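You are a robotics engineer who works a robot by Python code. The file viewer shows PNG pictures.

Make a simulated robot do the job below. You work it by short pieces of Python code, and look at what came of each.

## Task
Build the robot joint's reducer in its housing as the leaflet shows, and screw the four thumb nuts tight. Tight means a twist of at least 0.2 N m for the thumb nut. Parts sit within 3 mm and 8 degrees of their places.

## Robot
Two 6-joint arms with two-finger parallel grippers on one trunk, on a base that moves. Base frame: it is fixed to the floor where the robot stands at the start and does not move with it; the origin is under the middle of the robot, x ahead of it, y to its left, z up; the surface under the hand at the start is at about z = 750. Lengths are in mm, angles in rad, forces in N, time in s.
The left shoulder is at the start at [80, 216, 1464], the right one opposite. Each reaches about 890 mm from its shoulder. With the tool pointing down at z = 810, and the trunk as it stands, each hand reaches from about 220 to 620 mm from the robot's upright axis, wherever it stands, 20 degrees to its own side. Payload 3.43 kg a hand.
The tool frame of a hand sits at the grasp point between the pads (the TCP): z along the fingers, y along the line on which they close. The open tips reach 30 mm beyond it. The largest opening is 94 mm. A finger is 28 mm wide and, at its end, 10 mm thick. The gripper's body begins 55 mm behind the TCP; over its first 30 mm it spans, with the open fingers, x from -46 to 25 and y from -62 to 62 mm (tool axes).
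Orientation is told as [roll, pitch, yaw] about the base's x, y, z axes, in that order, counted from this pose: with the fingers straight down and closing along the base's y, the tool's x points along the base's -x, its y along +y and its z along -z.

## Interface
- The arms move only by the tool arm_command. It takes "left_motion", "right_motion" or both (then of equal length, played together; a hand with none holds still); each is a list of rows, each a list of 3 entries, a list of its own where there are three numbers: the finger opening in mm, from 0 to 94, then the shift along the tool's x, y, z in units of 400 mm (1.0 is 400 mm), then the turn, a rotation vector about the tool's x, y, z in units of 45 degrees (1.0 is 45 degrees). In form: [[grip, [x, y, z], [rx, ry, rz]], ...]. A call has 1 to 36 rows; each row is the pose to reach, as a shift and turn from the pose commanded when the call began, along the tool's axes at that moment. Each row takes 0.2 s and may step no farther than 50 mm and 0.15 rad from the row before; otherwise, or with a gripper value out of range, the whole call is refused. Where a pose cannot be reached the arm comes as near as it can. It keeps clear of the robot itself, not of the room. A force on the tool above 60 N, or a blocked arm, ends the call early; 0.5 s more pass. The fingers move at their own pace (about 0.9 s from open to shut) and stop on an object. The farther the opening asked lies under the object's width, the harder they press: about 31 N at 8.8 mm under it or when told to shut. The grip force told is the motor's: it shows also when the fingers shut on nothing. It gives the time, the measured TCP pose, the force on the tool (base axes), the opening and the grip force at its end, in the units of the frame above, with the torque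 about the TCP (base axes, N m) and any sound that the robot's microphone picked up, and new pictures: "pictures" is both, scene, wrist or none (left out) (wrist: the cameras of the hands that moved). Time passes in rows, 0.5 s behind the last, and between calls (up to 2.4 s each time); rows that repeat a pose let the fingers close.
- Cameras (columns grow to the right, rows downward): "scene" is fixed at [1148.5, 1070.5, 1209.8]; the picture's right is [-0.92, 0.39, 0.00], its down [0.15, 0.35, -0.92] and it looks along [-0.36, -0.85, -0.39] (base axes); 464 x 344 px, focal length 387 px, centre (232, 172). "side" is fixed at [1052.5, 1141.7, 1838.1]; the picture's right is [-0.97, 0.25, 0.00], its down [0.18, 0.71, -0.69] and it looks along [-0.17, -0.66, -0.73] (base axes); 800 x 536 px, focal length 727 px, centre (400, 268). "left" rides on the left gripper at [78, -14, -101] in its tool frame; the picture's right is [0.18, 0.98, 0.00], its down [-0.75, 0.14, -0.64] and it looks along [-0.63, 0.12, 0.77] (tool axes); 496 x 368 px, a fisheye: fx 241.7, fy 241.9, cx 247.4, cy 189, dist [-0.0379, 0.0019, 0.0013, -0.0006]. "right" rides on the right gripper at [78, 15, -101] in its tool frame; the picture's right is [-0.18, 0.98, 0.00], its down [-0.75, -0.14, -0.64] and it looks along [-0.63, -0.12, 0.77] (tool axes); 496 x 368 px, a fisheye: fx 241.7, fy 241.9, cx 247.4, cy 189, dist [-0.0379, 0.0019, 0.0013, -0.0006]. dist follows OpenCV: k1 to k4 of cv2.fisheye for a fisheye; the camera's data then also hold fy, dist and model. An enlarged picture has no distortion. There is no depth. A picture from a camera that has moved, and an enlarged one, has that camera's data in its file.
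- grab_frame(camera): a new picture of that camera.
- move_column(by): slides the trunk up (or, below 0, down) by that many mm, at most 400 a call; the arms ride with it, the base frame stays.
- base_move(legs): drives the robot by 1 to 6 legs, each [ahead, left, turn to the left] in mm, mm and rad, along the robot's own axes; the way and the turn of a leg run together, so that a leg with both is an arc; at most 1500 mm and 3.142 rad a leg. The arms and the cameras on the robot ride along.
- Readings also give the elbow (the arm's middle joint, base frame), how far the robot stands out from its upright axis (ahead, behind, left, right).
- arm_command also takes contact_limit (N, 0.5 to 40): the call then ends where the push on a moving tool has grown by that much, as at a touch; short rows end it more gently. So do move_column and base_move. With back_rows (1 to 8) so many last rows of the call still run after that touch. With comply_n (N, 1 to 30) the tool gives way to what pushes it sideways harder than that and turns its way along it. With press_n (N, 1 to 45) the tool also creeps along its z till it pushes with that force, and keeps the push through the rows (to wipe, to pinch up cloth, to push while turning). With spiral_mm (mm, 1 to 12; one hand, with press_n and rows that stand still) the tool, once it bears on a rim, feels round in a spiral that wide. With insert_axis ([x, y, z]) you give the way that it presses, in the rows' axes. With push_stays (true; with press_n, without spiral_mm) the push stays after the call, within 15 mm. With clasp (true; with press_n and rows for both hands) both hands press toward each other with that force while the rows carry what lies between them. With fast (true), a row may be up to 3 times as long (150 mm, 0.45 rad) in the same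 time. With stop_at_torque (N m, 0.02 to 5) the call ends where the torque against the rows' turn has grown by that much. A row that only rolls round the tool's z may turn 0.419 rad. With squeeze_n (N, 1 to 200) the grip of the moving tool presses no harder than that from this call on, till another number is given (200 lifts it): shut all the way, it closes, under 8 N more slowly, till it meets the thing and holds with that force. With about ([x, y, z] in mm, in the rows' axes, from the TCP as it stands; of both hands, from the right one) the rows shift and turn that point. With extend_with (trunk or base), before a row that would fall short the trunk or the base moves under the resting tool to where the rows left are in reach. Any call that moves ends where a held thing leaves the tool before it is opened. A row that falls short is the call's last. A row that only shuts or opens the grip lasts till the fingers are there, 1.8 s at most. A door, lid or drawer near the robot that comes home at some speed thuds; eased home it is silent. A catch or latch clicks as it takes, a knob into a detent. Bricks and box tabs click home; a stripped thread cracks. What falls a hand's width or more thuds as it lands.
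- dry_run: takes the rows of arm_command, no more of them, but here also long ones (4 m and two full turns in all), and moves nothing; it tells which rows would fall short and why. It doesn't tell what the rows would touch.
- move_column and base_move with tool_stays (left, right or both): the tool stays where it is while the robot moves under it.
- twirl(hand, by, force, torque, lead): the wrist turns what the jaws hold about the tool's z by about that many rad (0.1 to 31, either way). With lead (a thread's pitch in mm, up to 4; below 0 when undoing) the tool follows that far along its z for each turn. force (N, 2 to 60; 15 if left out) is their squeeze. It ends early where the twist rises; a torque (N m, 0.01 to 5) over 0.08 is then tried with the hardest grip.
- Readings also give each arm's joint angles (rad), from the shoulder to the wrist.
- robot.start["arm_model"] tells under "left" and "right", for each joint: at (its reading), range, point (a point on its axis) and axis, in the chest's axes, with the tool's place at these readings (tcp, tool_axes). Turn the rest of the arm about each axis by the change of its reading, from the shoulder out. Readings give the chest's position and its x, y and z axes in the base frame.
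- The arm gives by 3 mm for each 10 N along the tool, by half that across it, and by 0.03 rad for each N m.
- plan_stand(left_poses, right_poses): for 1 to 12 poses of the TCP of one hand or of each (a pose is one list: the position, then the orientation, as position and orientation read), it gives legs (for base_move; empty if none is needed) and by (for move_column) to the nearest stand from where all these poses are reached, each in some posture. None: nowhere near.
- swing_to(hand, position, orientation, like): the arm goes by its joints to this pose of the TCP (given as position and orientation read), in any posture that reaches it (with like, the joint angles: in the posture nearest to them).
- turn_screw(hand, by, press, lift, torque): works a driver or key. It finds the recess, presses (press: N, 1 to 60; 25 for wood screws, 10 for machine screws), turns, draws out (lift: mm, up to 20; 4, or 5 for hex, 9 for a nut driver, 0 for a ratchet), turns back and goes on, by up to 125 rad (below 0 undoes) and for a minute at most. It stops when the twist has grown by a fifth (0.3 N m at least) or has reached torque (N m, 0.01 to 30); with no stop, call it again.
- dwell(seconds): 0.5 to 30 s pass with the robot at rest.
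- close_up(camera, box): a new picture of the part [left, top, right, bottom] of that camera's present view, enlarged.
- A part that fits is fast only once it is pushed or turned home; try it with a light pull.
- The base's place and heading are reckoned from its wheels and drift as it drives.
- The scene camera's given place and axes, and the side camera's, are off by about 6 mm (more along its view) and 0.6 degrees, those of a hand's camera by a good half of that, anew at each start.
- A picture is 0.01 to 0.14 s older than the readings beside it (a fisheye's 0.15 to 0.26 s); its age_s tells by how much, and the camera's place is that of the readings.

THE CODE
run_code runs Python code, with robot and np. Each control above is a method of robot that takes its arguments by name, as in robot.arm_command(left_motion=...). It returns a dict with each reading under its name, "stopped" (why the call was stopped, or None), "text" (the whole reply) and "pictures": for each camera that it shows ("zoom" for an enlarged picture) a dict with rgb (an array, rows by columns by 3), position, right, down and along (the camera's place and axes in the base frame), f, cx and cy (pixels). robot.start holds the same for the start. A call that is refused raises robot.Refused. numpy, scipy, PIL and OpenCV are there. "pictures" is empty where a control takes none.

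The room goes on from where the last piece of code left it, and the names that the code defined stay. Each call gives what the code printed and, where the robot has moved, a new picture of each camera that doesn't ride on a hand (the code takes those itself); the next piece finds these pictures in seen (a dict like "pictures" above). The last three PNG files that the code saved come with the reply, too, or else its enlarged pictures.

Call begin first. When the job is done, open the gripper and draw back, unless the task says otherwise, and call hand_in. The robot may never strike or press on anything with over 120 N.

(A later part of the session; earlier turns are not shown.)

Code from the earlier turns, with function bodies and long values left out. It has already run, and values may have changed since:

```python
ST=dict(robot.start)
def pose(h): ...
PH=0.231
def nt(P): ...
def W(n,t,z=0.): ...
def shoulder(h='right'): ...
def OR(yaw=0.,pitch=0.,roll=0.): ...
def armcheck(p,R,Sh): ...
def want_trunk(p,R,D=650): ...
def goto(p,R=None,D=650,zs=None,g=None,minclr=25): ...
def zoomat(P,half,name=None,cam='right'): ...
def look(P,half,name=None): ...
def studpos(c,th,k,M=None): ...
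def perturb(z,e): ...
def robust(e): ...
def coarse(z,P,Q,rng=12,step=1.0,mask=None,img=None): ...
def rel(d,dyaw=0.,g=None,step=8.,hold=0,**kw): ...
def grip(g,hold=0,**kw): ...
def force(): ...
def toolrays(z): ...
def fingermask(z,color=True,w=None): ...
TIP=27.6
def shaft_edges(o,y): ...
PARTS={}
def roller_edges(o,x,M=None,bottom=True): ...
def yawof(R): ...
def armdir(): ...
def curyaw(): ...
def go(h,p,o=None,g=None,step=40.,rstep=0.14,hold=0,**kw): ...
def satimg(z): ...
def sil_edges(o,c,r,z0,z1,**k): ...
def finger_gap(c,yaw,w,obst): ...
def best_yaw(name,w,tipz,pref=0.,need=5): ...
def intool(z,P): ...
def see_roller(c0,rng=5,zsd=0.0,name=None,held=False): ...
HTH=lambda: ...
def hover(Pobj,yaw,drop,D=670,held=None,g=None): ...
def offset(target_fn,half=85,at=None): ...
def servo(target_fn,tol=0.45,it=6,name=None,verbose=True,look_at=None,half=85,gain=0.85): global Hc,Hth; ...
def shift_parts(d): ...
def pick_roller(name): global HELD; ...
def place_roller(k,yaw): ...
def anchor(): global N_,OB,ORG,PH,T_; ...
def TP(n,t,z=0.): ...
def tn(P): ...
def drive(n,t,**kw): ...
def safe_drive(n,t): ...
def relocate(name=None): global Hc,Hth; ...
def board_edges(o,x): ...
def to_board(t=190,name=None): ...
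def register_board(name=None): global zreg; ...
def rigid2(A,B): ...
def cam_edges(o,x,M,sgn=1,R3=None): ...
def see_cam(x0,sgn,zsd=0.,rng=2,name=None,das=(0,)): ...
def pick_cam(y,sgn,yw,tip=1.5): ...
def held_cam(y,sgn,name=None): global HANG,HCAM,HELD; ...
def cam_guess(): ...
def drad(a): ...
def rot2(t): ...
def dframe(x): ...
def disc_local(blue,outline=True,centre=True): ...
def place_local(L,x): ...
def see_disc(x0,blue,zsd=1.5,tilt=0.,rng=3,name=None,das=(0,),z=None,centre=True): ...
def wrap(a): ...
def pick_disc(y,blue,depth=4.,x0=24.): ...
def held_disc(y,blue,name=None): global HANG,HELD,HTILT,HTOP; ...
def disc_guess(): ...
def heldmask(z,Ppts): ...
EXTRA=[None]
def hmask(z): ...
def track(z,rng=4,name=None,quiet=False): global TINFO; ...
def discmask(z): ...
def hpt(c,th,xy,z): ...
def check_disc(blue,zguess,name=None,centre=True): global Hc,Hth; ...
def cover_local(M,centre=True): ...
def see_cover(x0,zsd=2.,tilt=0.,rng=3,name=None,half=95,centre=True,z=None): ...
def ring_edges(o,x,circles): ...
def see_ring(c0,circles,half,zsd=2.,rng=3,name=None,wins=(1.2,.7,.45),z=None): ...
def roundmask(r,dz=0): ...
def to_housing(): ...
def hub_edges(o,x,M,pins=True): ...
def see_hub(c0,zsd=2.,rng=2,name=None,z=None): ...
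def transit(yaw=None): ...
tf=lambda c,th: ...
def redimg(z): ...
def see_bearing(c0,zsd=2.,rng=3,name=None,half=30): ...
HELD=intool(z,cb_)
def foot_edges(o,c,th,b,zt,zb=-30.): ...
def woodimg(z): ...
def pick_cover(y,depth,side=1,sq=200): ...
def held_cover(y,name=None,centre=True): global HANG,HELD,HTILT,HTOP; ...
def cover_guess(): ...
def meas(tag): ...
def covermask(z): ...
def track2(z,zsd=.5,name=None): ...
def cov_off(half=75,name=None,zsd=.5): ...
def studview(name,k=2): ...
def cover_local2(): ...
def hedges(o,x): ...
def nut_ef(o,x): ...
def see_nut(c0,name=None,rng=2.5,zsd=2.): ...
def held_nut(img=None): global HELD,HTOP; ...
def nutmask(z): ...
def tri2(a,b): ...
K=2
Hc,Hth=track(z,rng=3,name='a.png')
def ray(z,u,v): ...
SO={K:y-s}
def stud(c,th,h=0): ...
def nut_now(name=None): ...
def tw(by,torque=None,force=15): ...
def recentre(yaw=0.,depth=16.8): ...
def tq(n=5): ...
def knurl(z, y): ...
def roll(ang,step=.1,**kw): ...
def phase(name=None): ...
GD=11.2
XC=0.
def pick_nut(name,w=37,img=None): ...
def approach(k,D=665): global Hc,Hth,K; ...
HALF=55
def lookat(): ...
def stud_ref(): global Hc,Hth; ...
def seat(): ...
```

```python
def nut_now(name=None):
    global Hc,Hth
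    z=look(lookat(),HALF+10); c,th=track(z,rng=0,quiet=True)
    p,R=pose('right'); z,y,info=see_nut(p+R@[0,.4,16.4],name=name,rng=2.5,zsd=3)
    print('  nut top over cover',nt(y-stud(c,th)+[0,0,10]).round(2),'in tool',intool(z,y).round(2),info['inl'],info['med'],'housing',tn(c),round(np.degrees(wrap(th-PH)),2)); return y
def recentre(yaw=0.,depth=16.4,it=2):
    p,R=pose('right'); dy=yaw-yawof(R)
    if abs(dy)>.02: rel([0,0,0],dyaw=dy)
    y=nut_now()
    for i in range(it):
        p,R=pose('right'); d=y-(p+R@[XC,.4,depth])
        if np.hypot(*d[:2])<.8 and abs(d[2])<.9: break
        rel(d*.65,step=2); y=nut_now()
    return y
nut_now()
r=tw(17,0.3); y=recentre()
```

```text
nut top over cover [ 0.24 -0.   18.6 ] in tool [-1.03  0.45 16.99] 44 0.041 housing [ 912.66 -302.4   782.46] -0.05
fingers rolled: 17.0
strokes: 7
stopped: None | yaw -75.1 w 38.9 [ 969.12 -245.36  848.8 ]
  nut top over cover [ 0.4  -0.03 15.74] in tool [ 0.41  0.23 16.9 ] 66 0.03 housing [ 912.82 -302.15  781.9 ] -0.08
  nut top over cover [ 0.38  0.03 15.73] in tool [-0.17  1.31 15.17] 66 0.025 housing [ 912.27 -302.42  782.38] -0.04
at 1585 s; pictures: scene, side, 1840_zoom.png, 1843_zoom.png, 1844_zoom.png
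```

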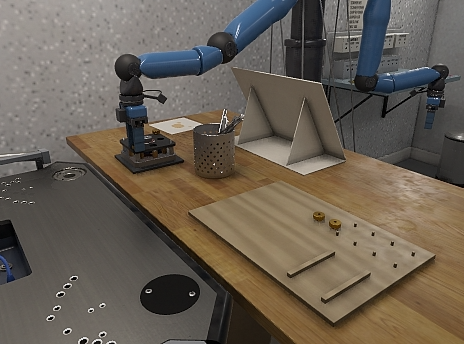

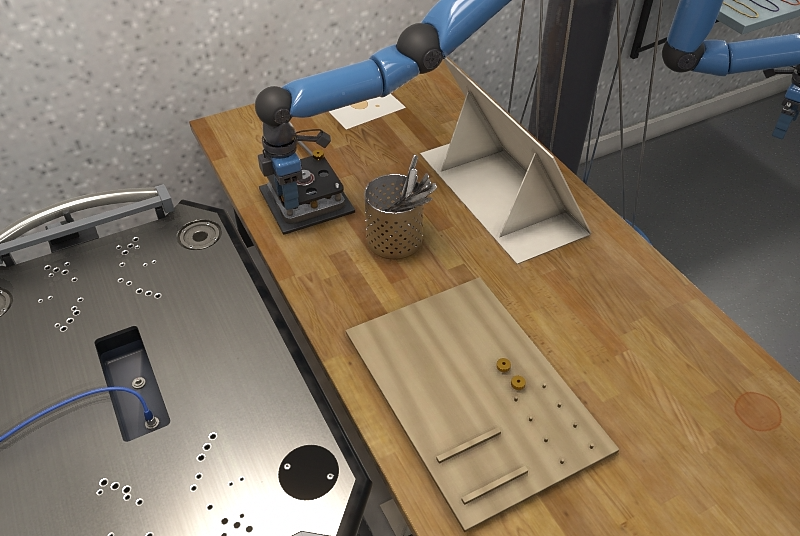

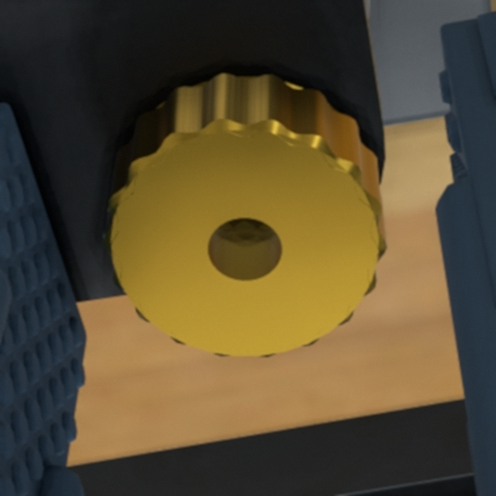

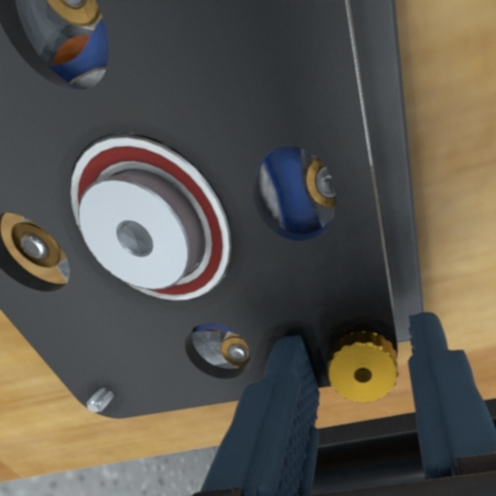

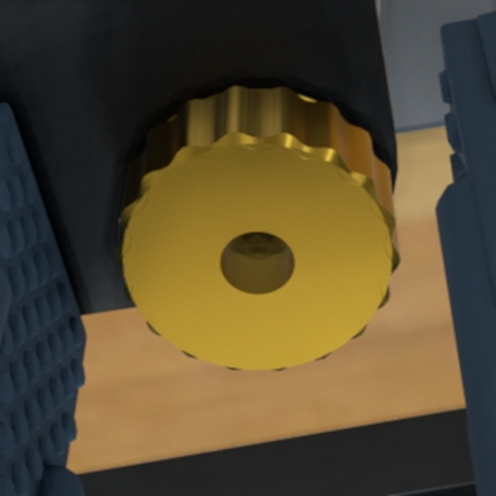

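```python
rel([0,0,1.2],step=1); nut_now()
r=tw(17,0.3); y=recentre()
def finish(nmax=10):
    k=phase()
    for i in range(nmax):
        grip(0,hold=1,squeeze_n=200); roll(.25,.125); T=ST['right_wrist_torque'][2]
        grip(38,hold=1); rel([0,0,0],dyaw=-yawof(pose('right')[1])); k2=phase(); dk=(k-k2+3)%20-3; k=k2; print('   => torque',T,'nut turned',round(dk,1))
        if T>=.255 and dk<2.0 and i>0: return True
    return False
print(finish())
```

```text
nut top over cover [ 0.35  0.02 15.83] in tool [ 0.04  1.19 16.62] 66 0.029 housing [ 911.99 -303.13  781.75] -0.1
fingers rolled: 8.203
strokes: 5
stopped: it turns too hard, or the strokes slip, at about 0.26 N m
stopped: it turns too hard, or the strokes slip, at about 0.26 N m | yaw -120.6 w 37.8 [ 969.89 -246.42  848.  ]
  nut top over cover [ 0.3   0.03 14.7 ] in tool [-0.2   0.46 17.17] 67 0.027 housing [ 912.54 -303.2   781.88] -0.05
  nut top over cover [ 0.32  0.   14.65] in tool [-0.15  0.42 15.9 ] 68 0.027 housing [ 912.57 -302.57  782.18] -0.07
  nut top over cover [ 0.31  0.03 14.6 ] in tool [ 0.01  1.03 16.18] 70 0.024 housing [ 912.66 -302.9   782.21] -0.08
  knurl 5.8 in tool [ 0.02  1.02 16.17]
  rolled 13.9 T [0.01, -0.03, 0.29] F [-2.5, 5.2, 1.2] w 24.1 None
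  knurl -6.2 in tool [ 0.01  1.88 16.79]
   => torque 0.29 nut turned 12.0
  rolled 13.7 T [0.01, -0.03, 0.24] F [-1.4, 1.7, 1.2] w 23.9 None
  knurl -7.2 in tool [ 0.03  1.84 16.42]
   => torque 0.24 nut turned 1.0
  rolled 13.9 T [0.04, -0.03, 0.26] F [-0.6, 3.3, -0.9] w 23.9 None
  knurl -7.5 in tool [ 0.33  2.07 16.3 ]
   => torque 0.26 nut turned 0.3
True
at 1644 s; pictures: scene, side, 1869_zoom.png, 1875_zoom.png, 1881_zoom.png
```

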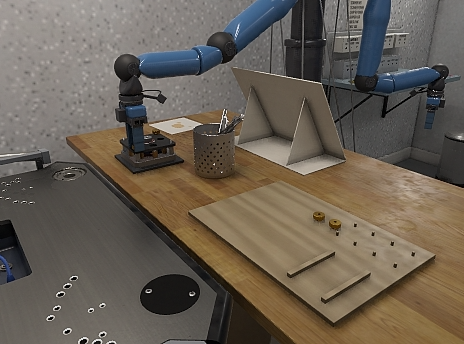

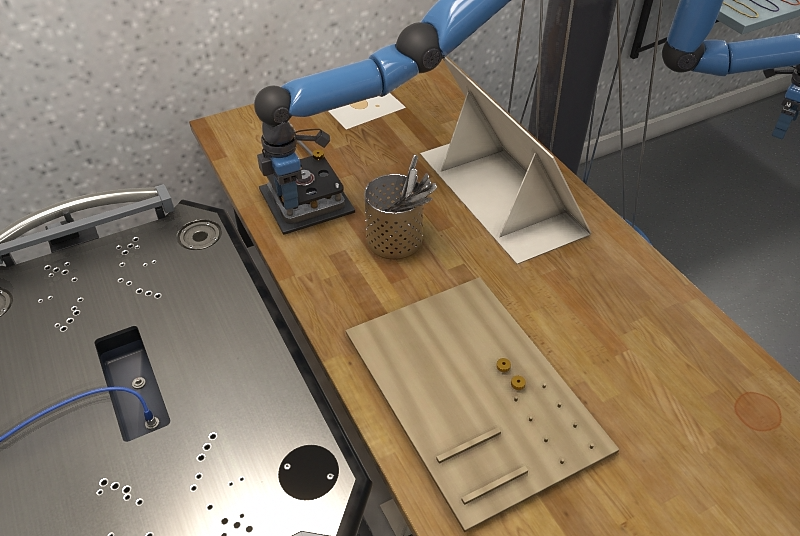

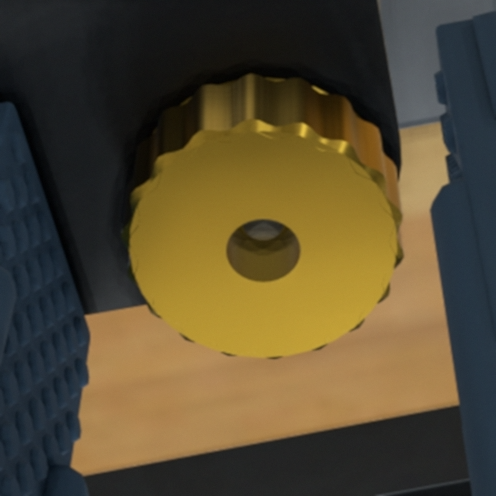

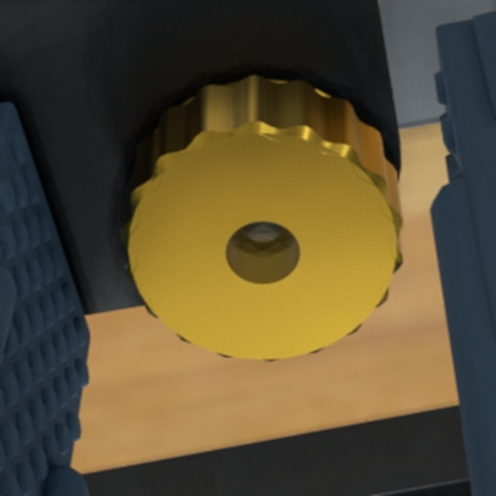

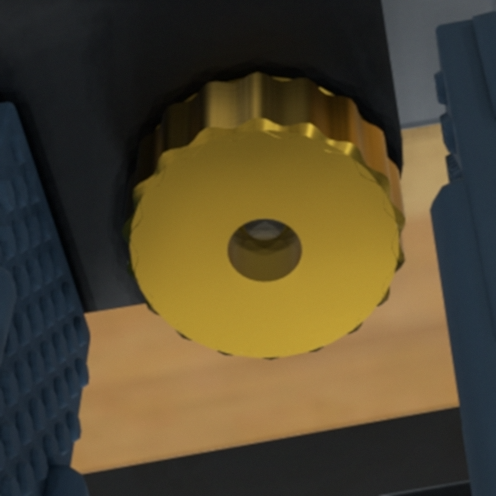

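```python
rel([0,0,20],step=5); rel([0,0,40],step=10)
zoomat(studpos(Hc,Hth,0)+W(-30,-70,65),50,'b.png',cam='scene')
EXTRA[0]=None
to_board(190)
pick_nut('n1',img='a.png')
```

```text
base [126.28 198.16] 1.439
board shift [ 1.55 -3.84] -0.0035 50 0.059
yaw 0.0 gap 99
  nut [754.97 306.64 778.31] 65
  nut in tool [ 0.61  0.25 25.42] 69
  nut in tool [ 0.63  0.26 25.32] 69
  nut in tool [-0.31  0.67 24.47] 68
  nut in tool [ 0.31 -0.31 16.91] 69
width 24.0 30.8 [-0.6  0.4  0.4]
  held top [ 0.48  0.51 16.28] 45 44 0.039 width 24.0
at 1671 s; pictures: scene, side, b.png, a.png
```

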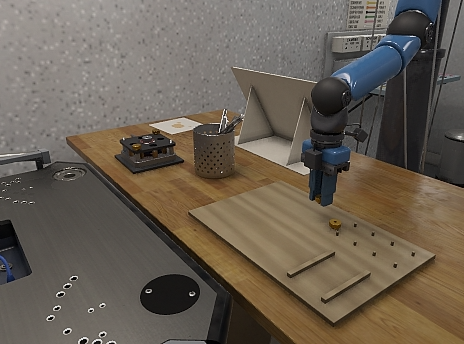

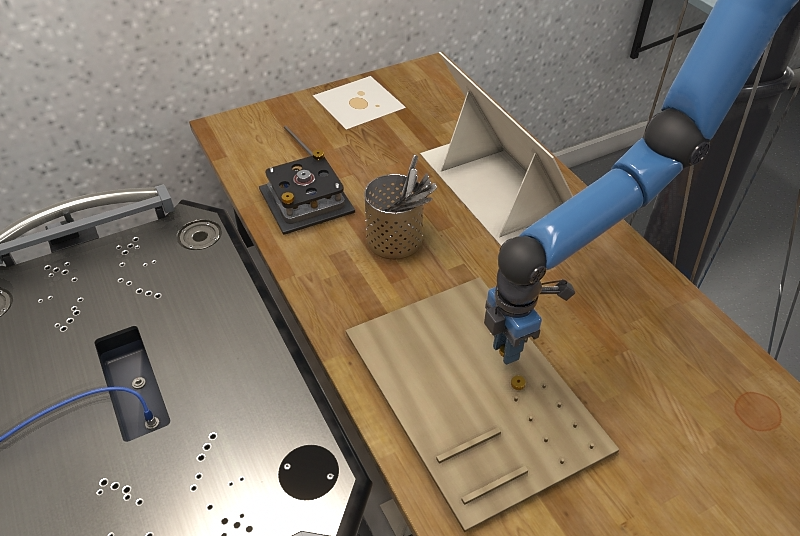

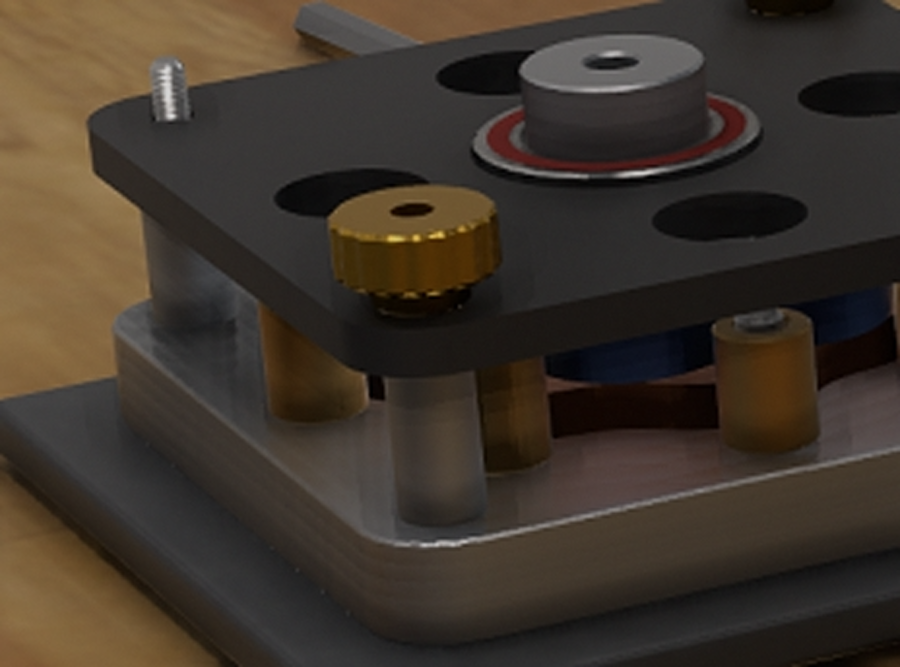

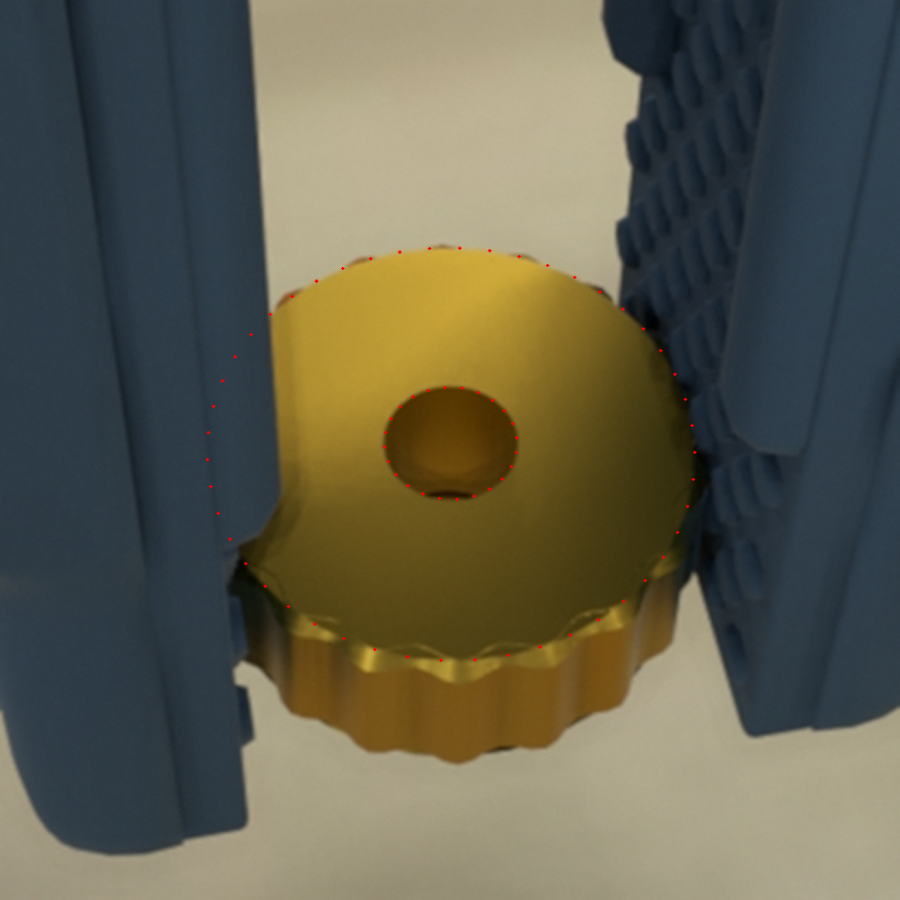

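```python
approach(1); stud_ref(); f,o=seat()
```

```text
base [ 120.4  -337.81] 1.459
housing moved [-0.73  3.17 -0.24] base now [ 120.34 -334.56] 1.453
165 148
arm at the end {'D': np.float64(666.2715488633543), 'clr': np.float64(93.18164552917841), 'el': np.float64(-25.61331332629731)}
housing [ 911.14 -300.88  781.88] -0.08 {'n': 119, 'med': 0.028, 'inl': 108, 'sd': array([0.07, 0.05, 0.1 , 0.  ])}
  held top [ 0.3   0.48 16.55] 43 42 0.034 width 24.1
stud offset [ 0.65  0.58 -0.  ] {'n': 32, 'med': 0.013, 'inl': 32, 'sd': array([0.02, 0.02, 0.01])}
{'n': 78, 'med': 0.019, 'inl': 76, 'sd': array([0.08, 0.05, 0.12, 0.  ])}
stud offset [ 0.49  0.48 -0.  ] 31
  servo [[0.09, 0.48, -1.2], [0.11, 0.5, -0.37], [-0.03, 0.48, 0.51], [0.04, 0.49, 0.57], [0.05, 0.29, -0.24]]
{'n': 75, 'med': 0.037, 'inl': 74, 'sd': array([0.09, 0.06, 0.11, 0.  ])}
[-0.1 -0.6 -0.9] [ 0.19 -0.26  3.53]
[ 1.5 -0.5  0.5] [ 0.18 -0.39  3.57]
[ 2.  -1.2  0.2] [-0.04 -0.24  5.01]
[2.5 1.3 0.2] [-0.16  0.05  5.44]
[0.6 0.4 2.7] [-0.18  0.05  5.45]
at 1697 s; pictures: scene, side, b.png, a.png
```

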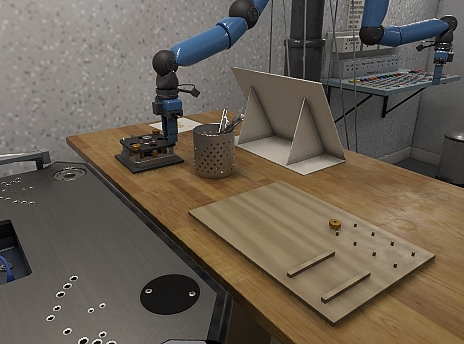

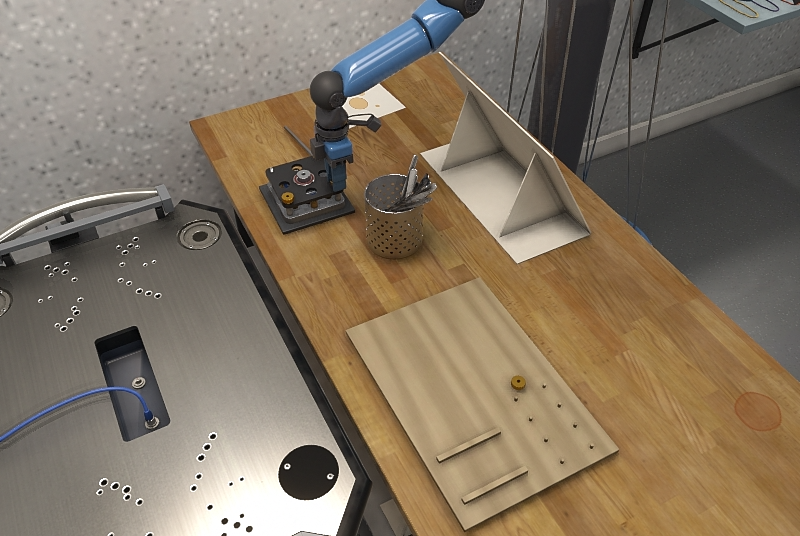

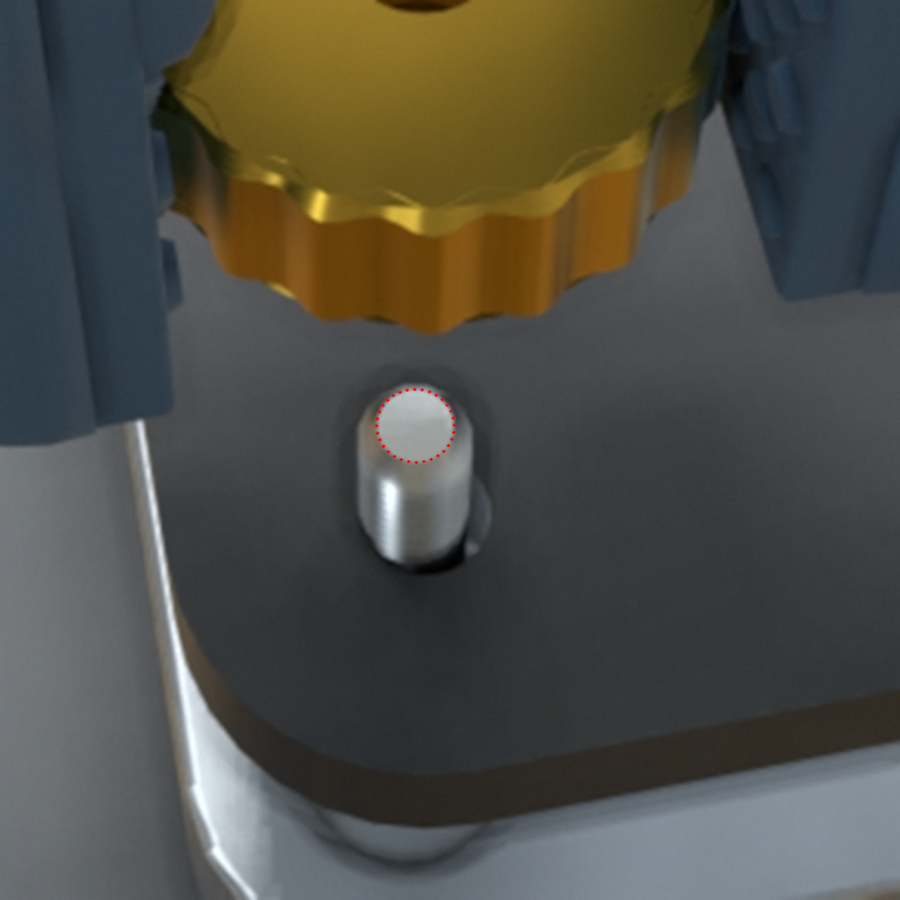

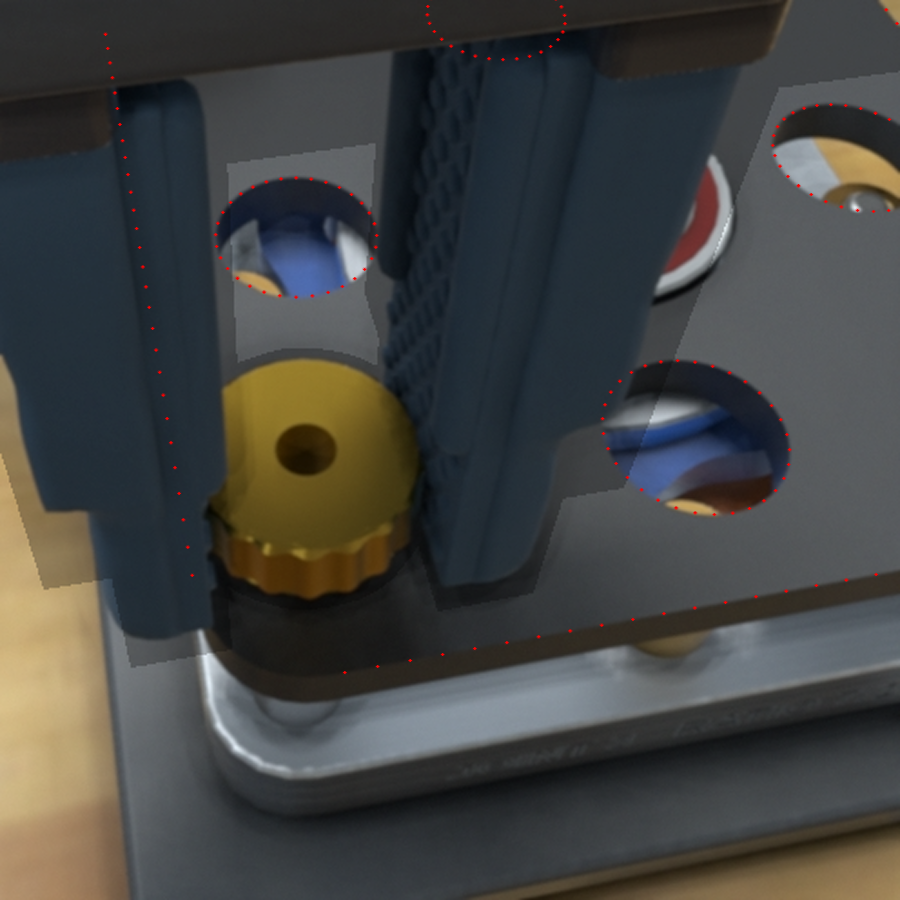

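```python
nut_now()
r=tw(17,0.3); y=recentre(depth=16.6)
if r['stopped'] is None:
    r=tw(17,0.3); y=recentre()
print(finish())
```

```text
nut top over cover [ 0.41 -0.1  18.34] in tool [ 0.2   0.51 16.66] 44 0.034 housing [ 912.2  -300.52  782.98] -0.01
fingers rolled: 17.0
strokes: 7
stopped: None | yaw -74.7 w 38.2 [ 855.81 -243.27  851.1 ]
  nut top over cover [ 0.4  -0.04 15.62] in tool [-0.22  0.23 16.74] 70 0.022 housing [ 911.25 -300.81  783.04] -0.06
fingers rolled: 15.01
strokes: 7
stopped: None | yaw -139.1 w 39.7 [ 856.97 -245.23  847.9 ]
  nut top over cover [ 0.29  0.05 14.46] in tool [ 1.16  0.72 15.17] 67 0.023 housing [ 911.36 -301.67  782.96] -0.09
  nut top over cover [ 0.26  0.08 14.53] in tool [ 0.66  1.55 15.82] 66 0.022 housing [ 911.34 -301.44  782.5 ] -0.06
  nut top over cover [ 0.32  0.05 14.5 ] in tool [ 0.12  2.33 16.64] 68 0.024 housing [ 911.55 -301.23  783.28] -0.09
  knurl 3.5 in tool [ 0.12  2.33 16.64]
  rolled 13.8 T [0.05, 0.04, 0.24] F [-0.2, 4.7, -0.1] w 23.7 None
  knurl 3.0 in tool [-1.35  1.42 16.67]
   => torque 0.24 nut turned 0.6
  rolled 13.9 T [0.05, -0.03, 0.26] F [-1.5, 2.6, 0.7] w 23.8 None
  knurl 2.3 in tool [-1.42  0.92 16.92]
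   => torque 0.26 nut turned 0.7
True
at 1839 s; pictures: scene, side, 1977_zoom.png, 1983_zoom.png, 1989_zoom.png
```

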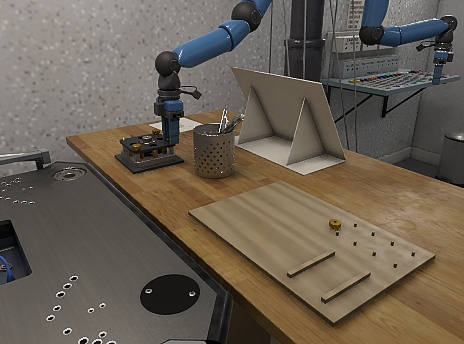

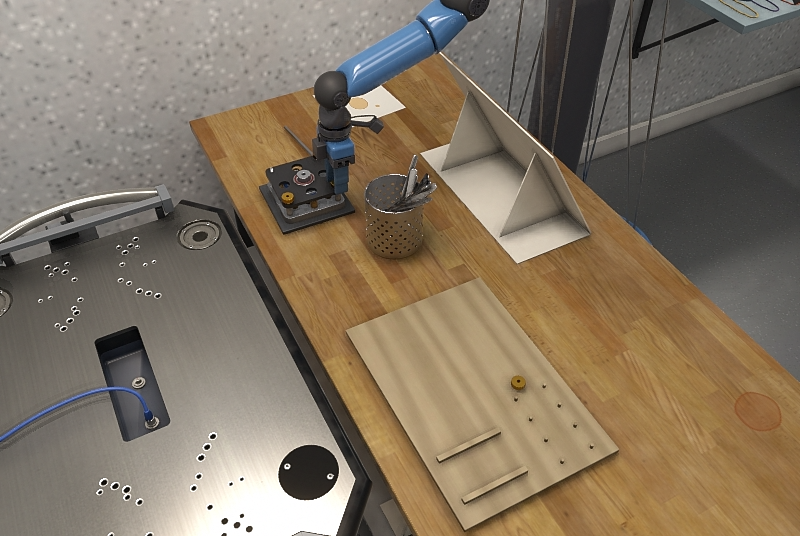

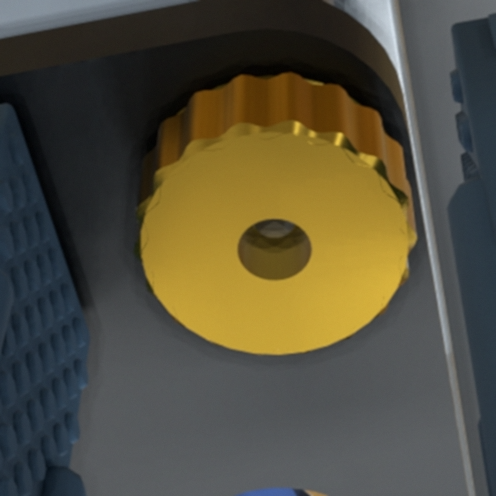

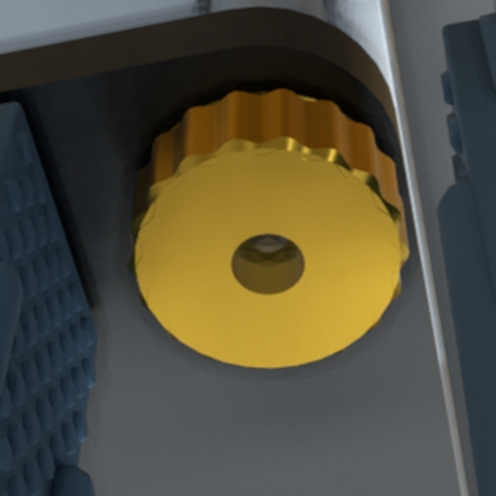

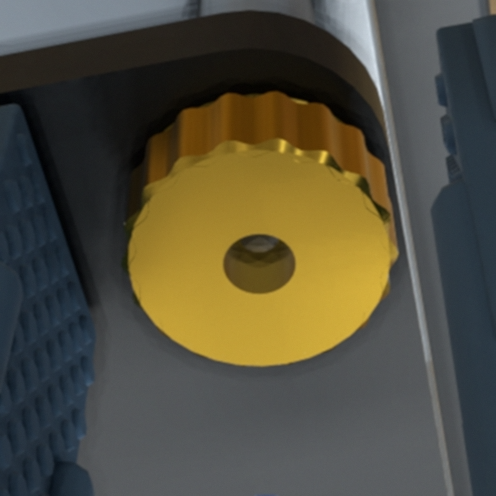

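```python
rel([0,0,20],step=5); rel([0,0,40],step=10)
EXTRA[0]=None
_by=best_yaw
def best_yaw(name,w,tipz,pref=0.,need=5): return _by(name,w,2,pref,need)
to_board(190,'b.png')
pick_nut('n0',img='a.png')
```

```text
base [119.48 198.96] 1.452
board shift [ 0.02 -2.21] -0.0001 25 0.086
yaw 0.24 gap 6.9
  nut [750.37 349.09 778.56] 63
  nut in tool [-0.19  0.18 23.82] 65
  nut in tool [-0.2  -0.05 16.76] 68
width 24.5 31.4 [-0.7 -0.4 -0.2]
  held top [-0.02  0.43 16.15] 45 45 0.042 width 24.5
at 1861 s; pictures: scene, side, b.png, a.png
```

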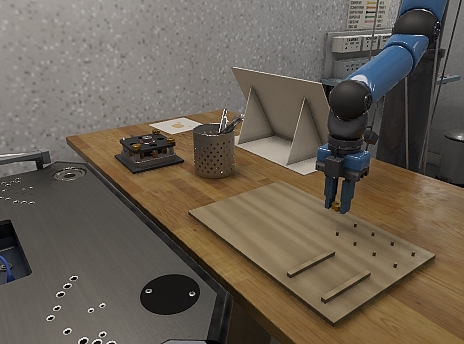

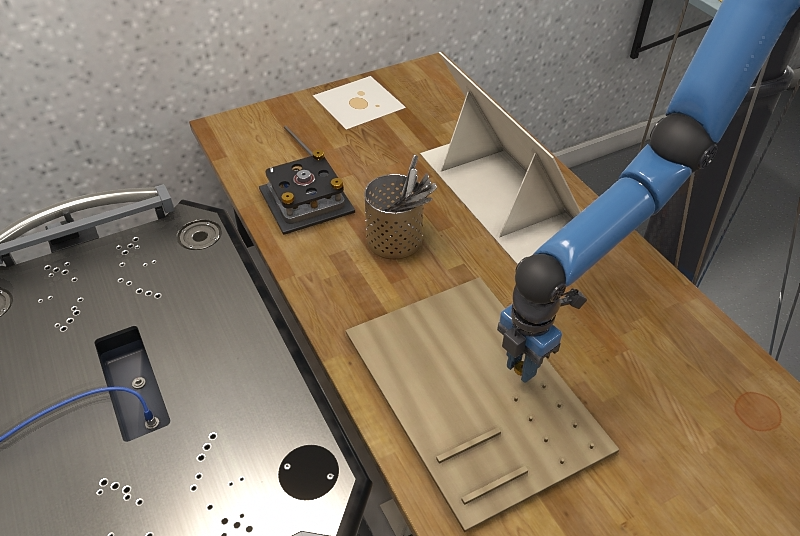

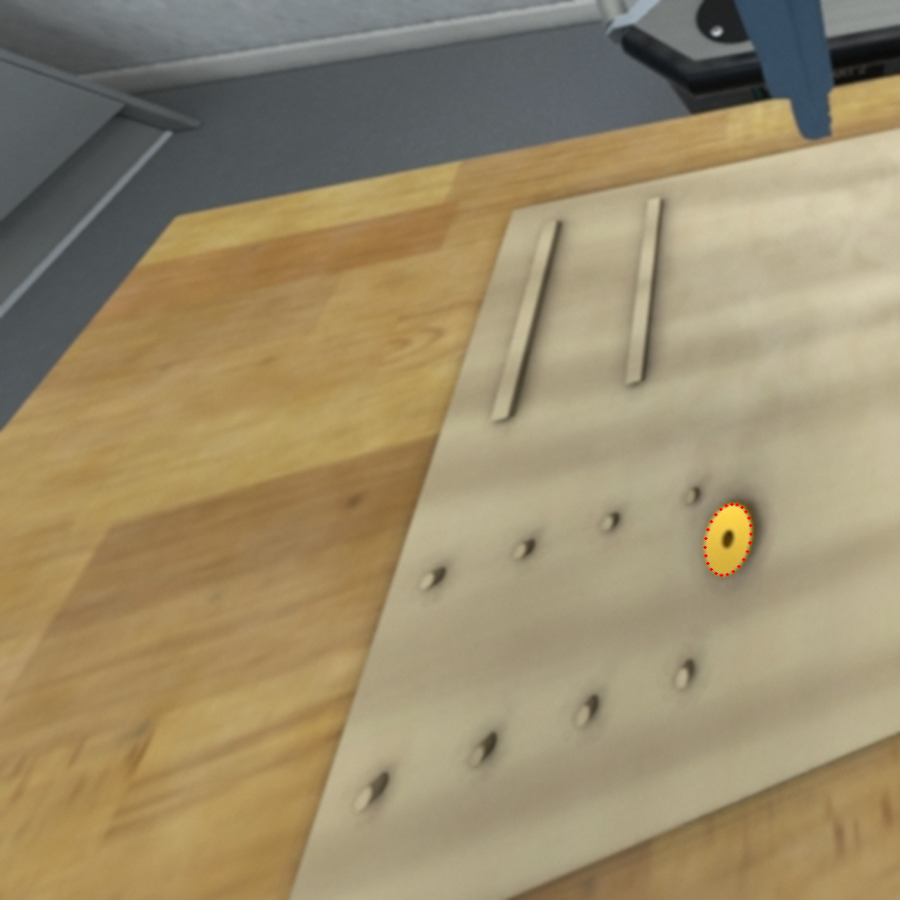

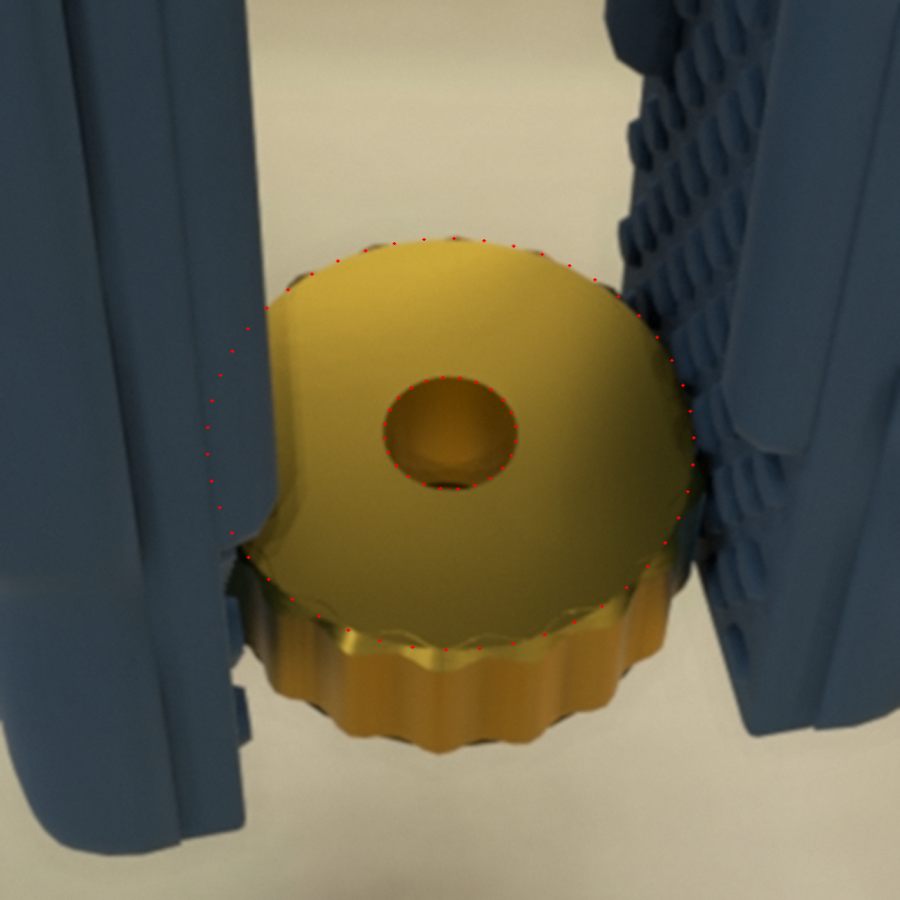

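```python
approach(3); stud_ref(); f,o=seat()
```

```text
base [ 126.34 -343.06] 1.456
housing moved [ 0.34  4.12 -0.31] base now [ 125.89 -346.03] 1.454
155 133
arm at the end {'D': np.float64(665.6978720590869), 'clr': np.float64(57.114324081709725), 'el': np.float64(-6.34601086670297)}
housing [ 912.53 -302.41  782.25] -0.08 {'n': 196, 'med': 0.094, 'inl': 156, 'sd': array([0.02, 0.02, 0.04, 0.  ])}
  held top [-0.12  0.42 16.28] 47 47 0.03 width 24.5
stud offset [ 0.76  0.25 -0.  ] {'n': 32, 'med': 0.016, 'inl': 31, 'sd': array([0.03, 0.02, 0.01])}
{'n': 76, 'med': 0.035, 'inl': 69, 'sd': array([0.04, 0.06, 0.13, 0.  ])}
stud offset [ 0.23  0.28 -0.  ] 30
  servo [[0.26, 1.63, -0.68], [-1.26, -0.1, 2.34], [0.09, -0.19, 0.52]]
{'n': 81, 'med': 0.175, 'inl': 47, 'sd': array([0.07, 0.05, 0.13, 0.  ])}
[ 1.2 -0.2  1.5] [0.74 0.07 2.03]
[ 3.7 -0.1  2.1] [ 0.32 -0.11  2.52]
at 1881 s; pictures: scene, side, b.png, a.png
```

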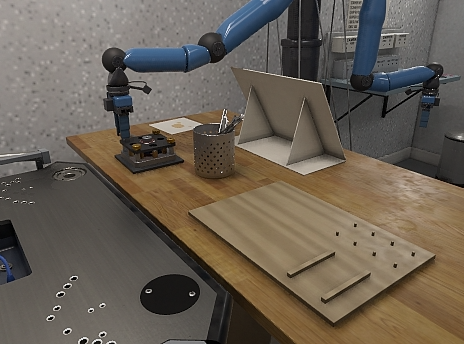

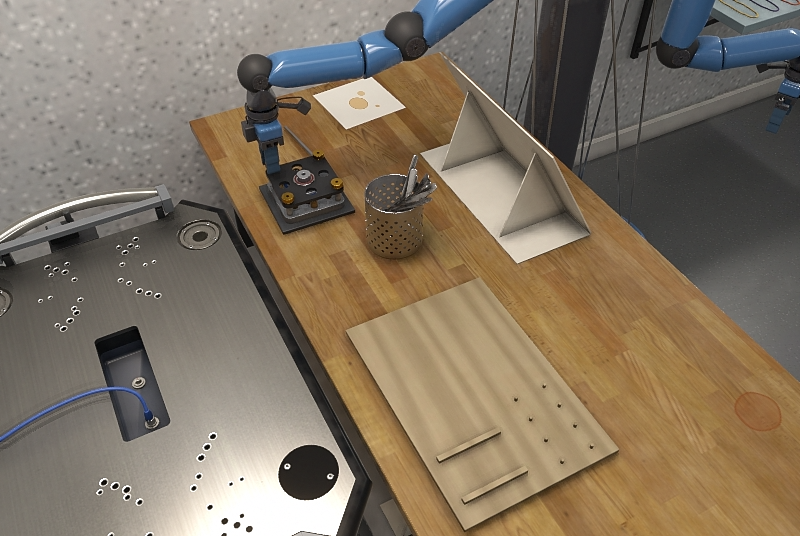

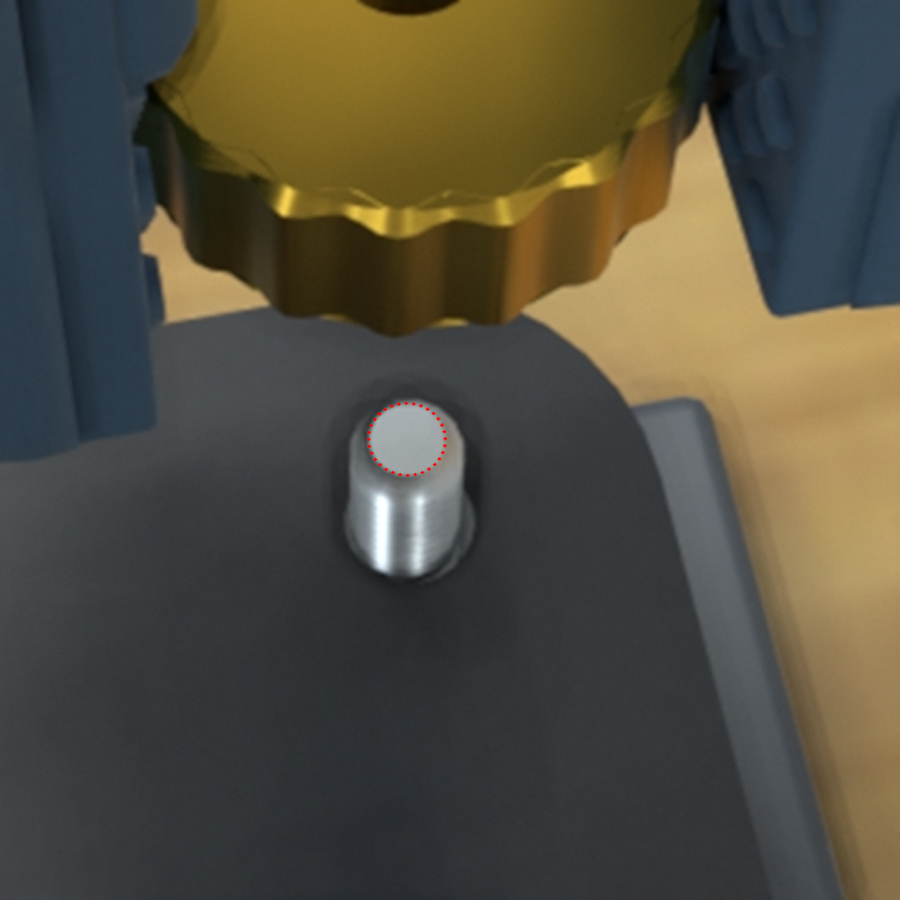

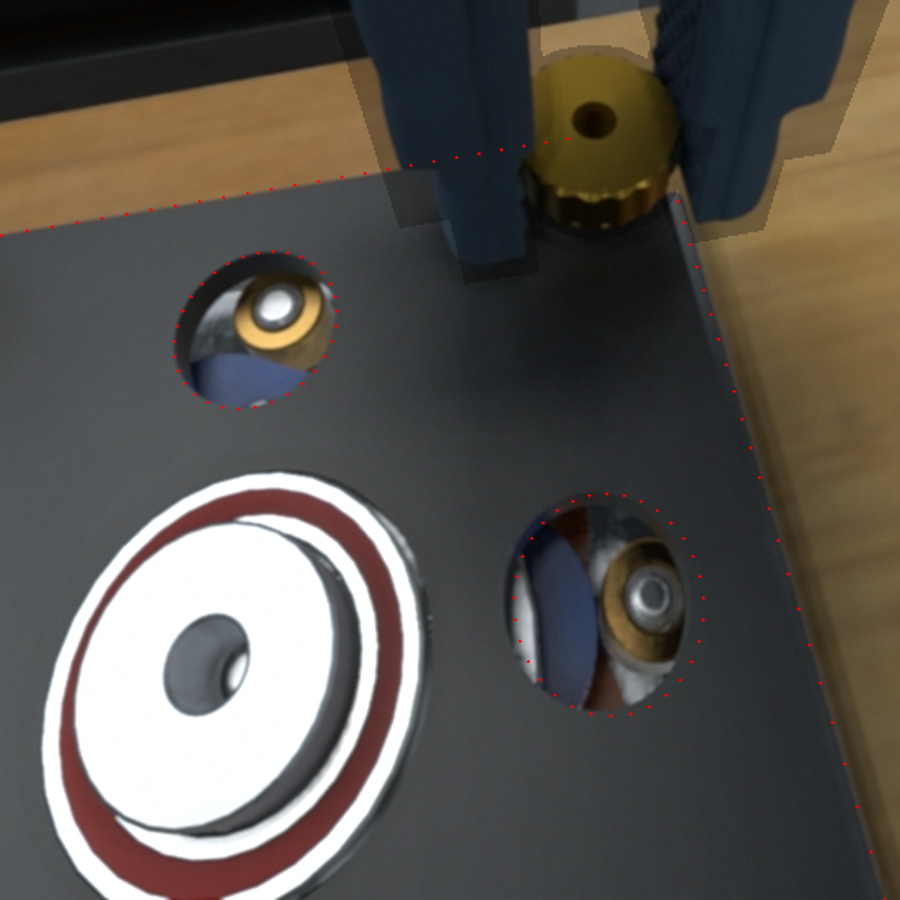

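```python
print(tn(Hc),np.degrees(wrap(Hth-PH)))
Hc=TP(912.3,-302.2,782.25); Hth=PH+np.radians(-.08)
def lookat(): return Hc*.6+studpos(Hc,Hth,K)*.4+[0,0,35]
z=look(lookat(),70); Hc,Hth=track(z,rng=0,name='a.png')
z=held_nut()
print(offset(stud,70,lookat()),force())
zoomat(stud(Hc,Hth)+W(-30,-70,20),50,'b.png',cam='scene')
```

```text
[ 911.18 -304.28  785.27] 0.4798754613000279
housing [ 911.87 -302.39  782.23] -0.04 {'n': 151, 'med': 0.069, 'inl': 136, 'sd': array([0.02, 0.03, 0.05, 0.  ])}
  held top [ 0.09  0.46 15.95] 46 45 0.035 width 24.5
[0.74 0.32 0.45] [2.8 1.3 2.2]
at 1882 s; pictures: scene, side, a.png, b.png
```

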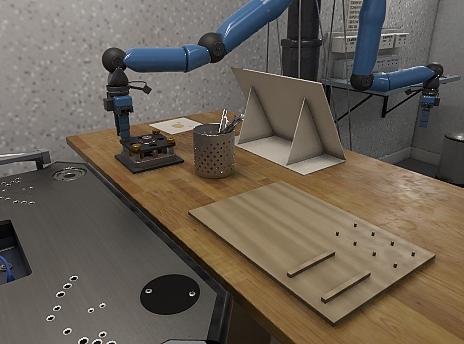

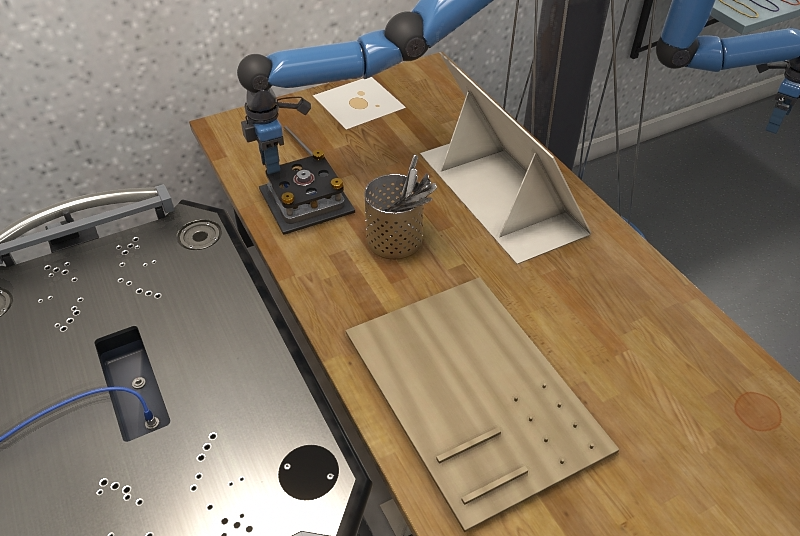

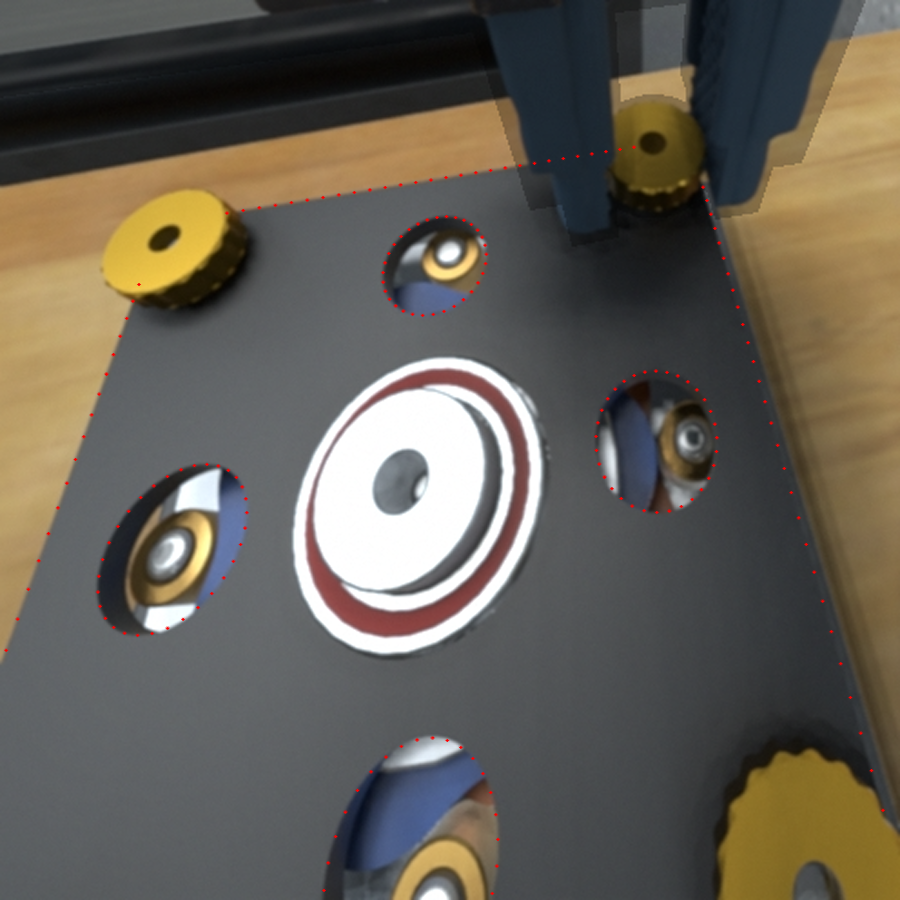

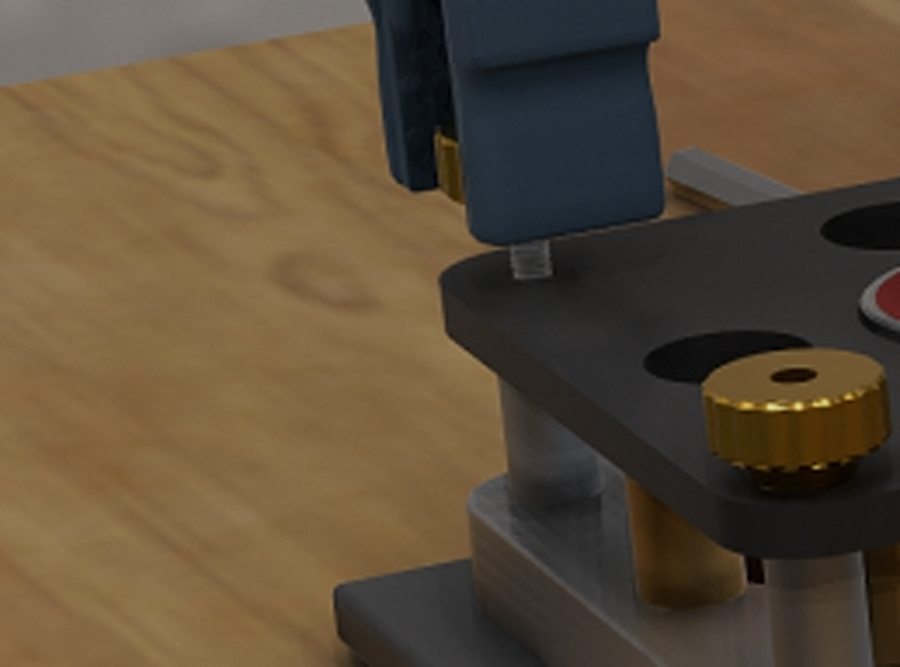

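```python
HALF=70
r=rel(W(.7,.3,.3),step=.4); f=force(); print(nt(f).round(1),offset(stud,HALF,lookat()))
for i in range(10):
    r=rel(np.r_[np.clip(f[:2]*.1,-.4,.4),-.9],step=.45,contact_limit=5); f=force(); o=offset(stud,HALF,lookat()); print(nt(f).round(1),o)
    if (f[2]>1.8 and o[2]>4.5) or f[2]>5: break
```

```text
[ 0.7  1.1 -1.4] [0.5  0.19 2.04]
[ 0.1 -0.2 -1.4] [0.18 0.1  2.88]
[ 1.   1.7 -0.5] [0.41 0.56 3.31]
[-0.2  1.2 -1.4] [0.25 0.51 3.8 ]
[ 1.9 -0.7 -0.8] [0.18 0.18 5.14]
[-0.5  0.2  2.5] [0.21 0.19 5.12]
at 1892 s; pictures: scene, side, 2059_zoom.png, 2062_zoom.png, 2065_zoom.png
```

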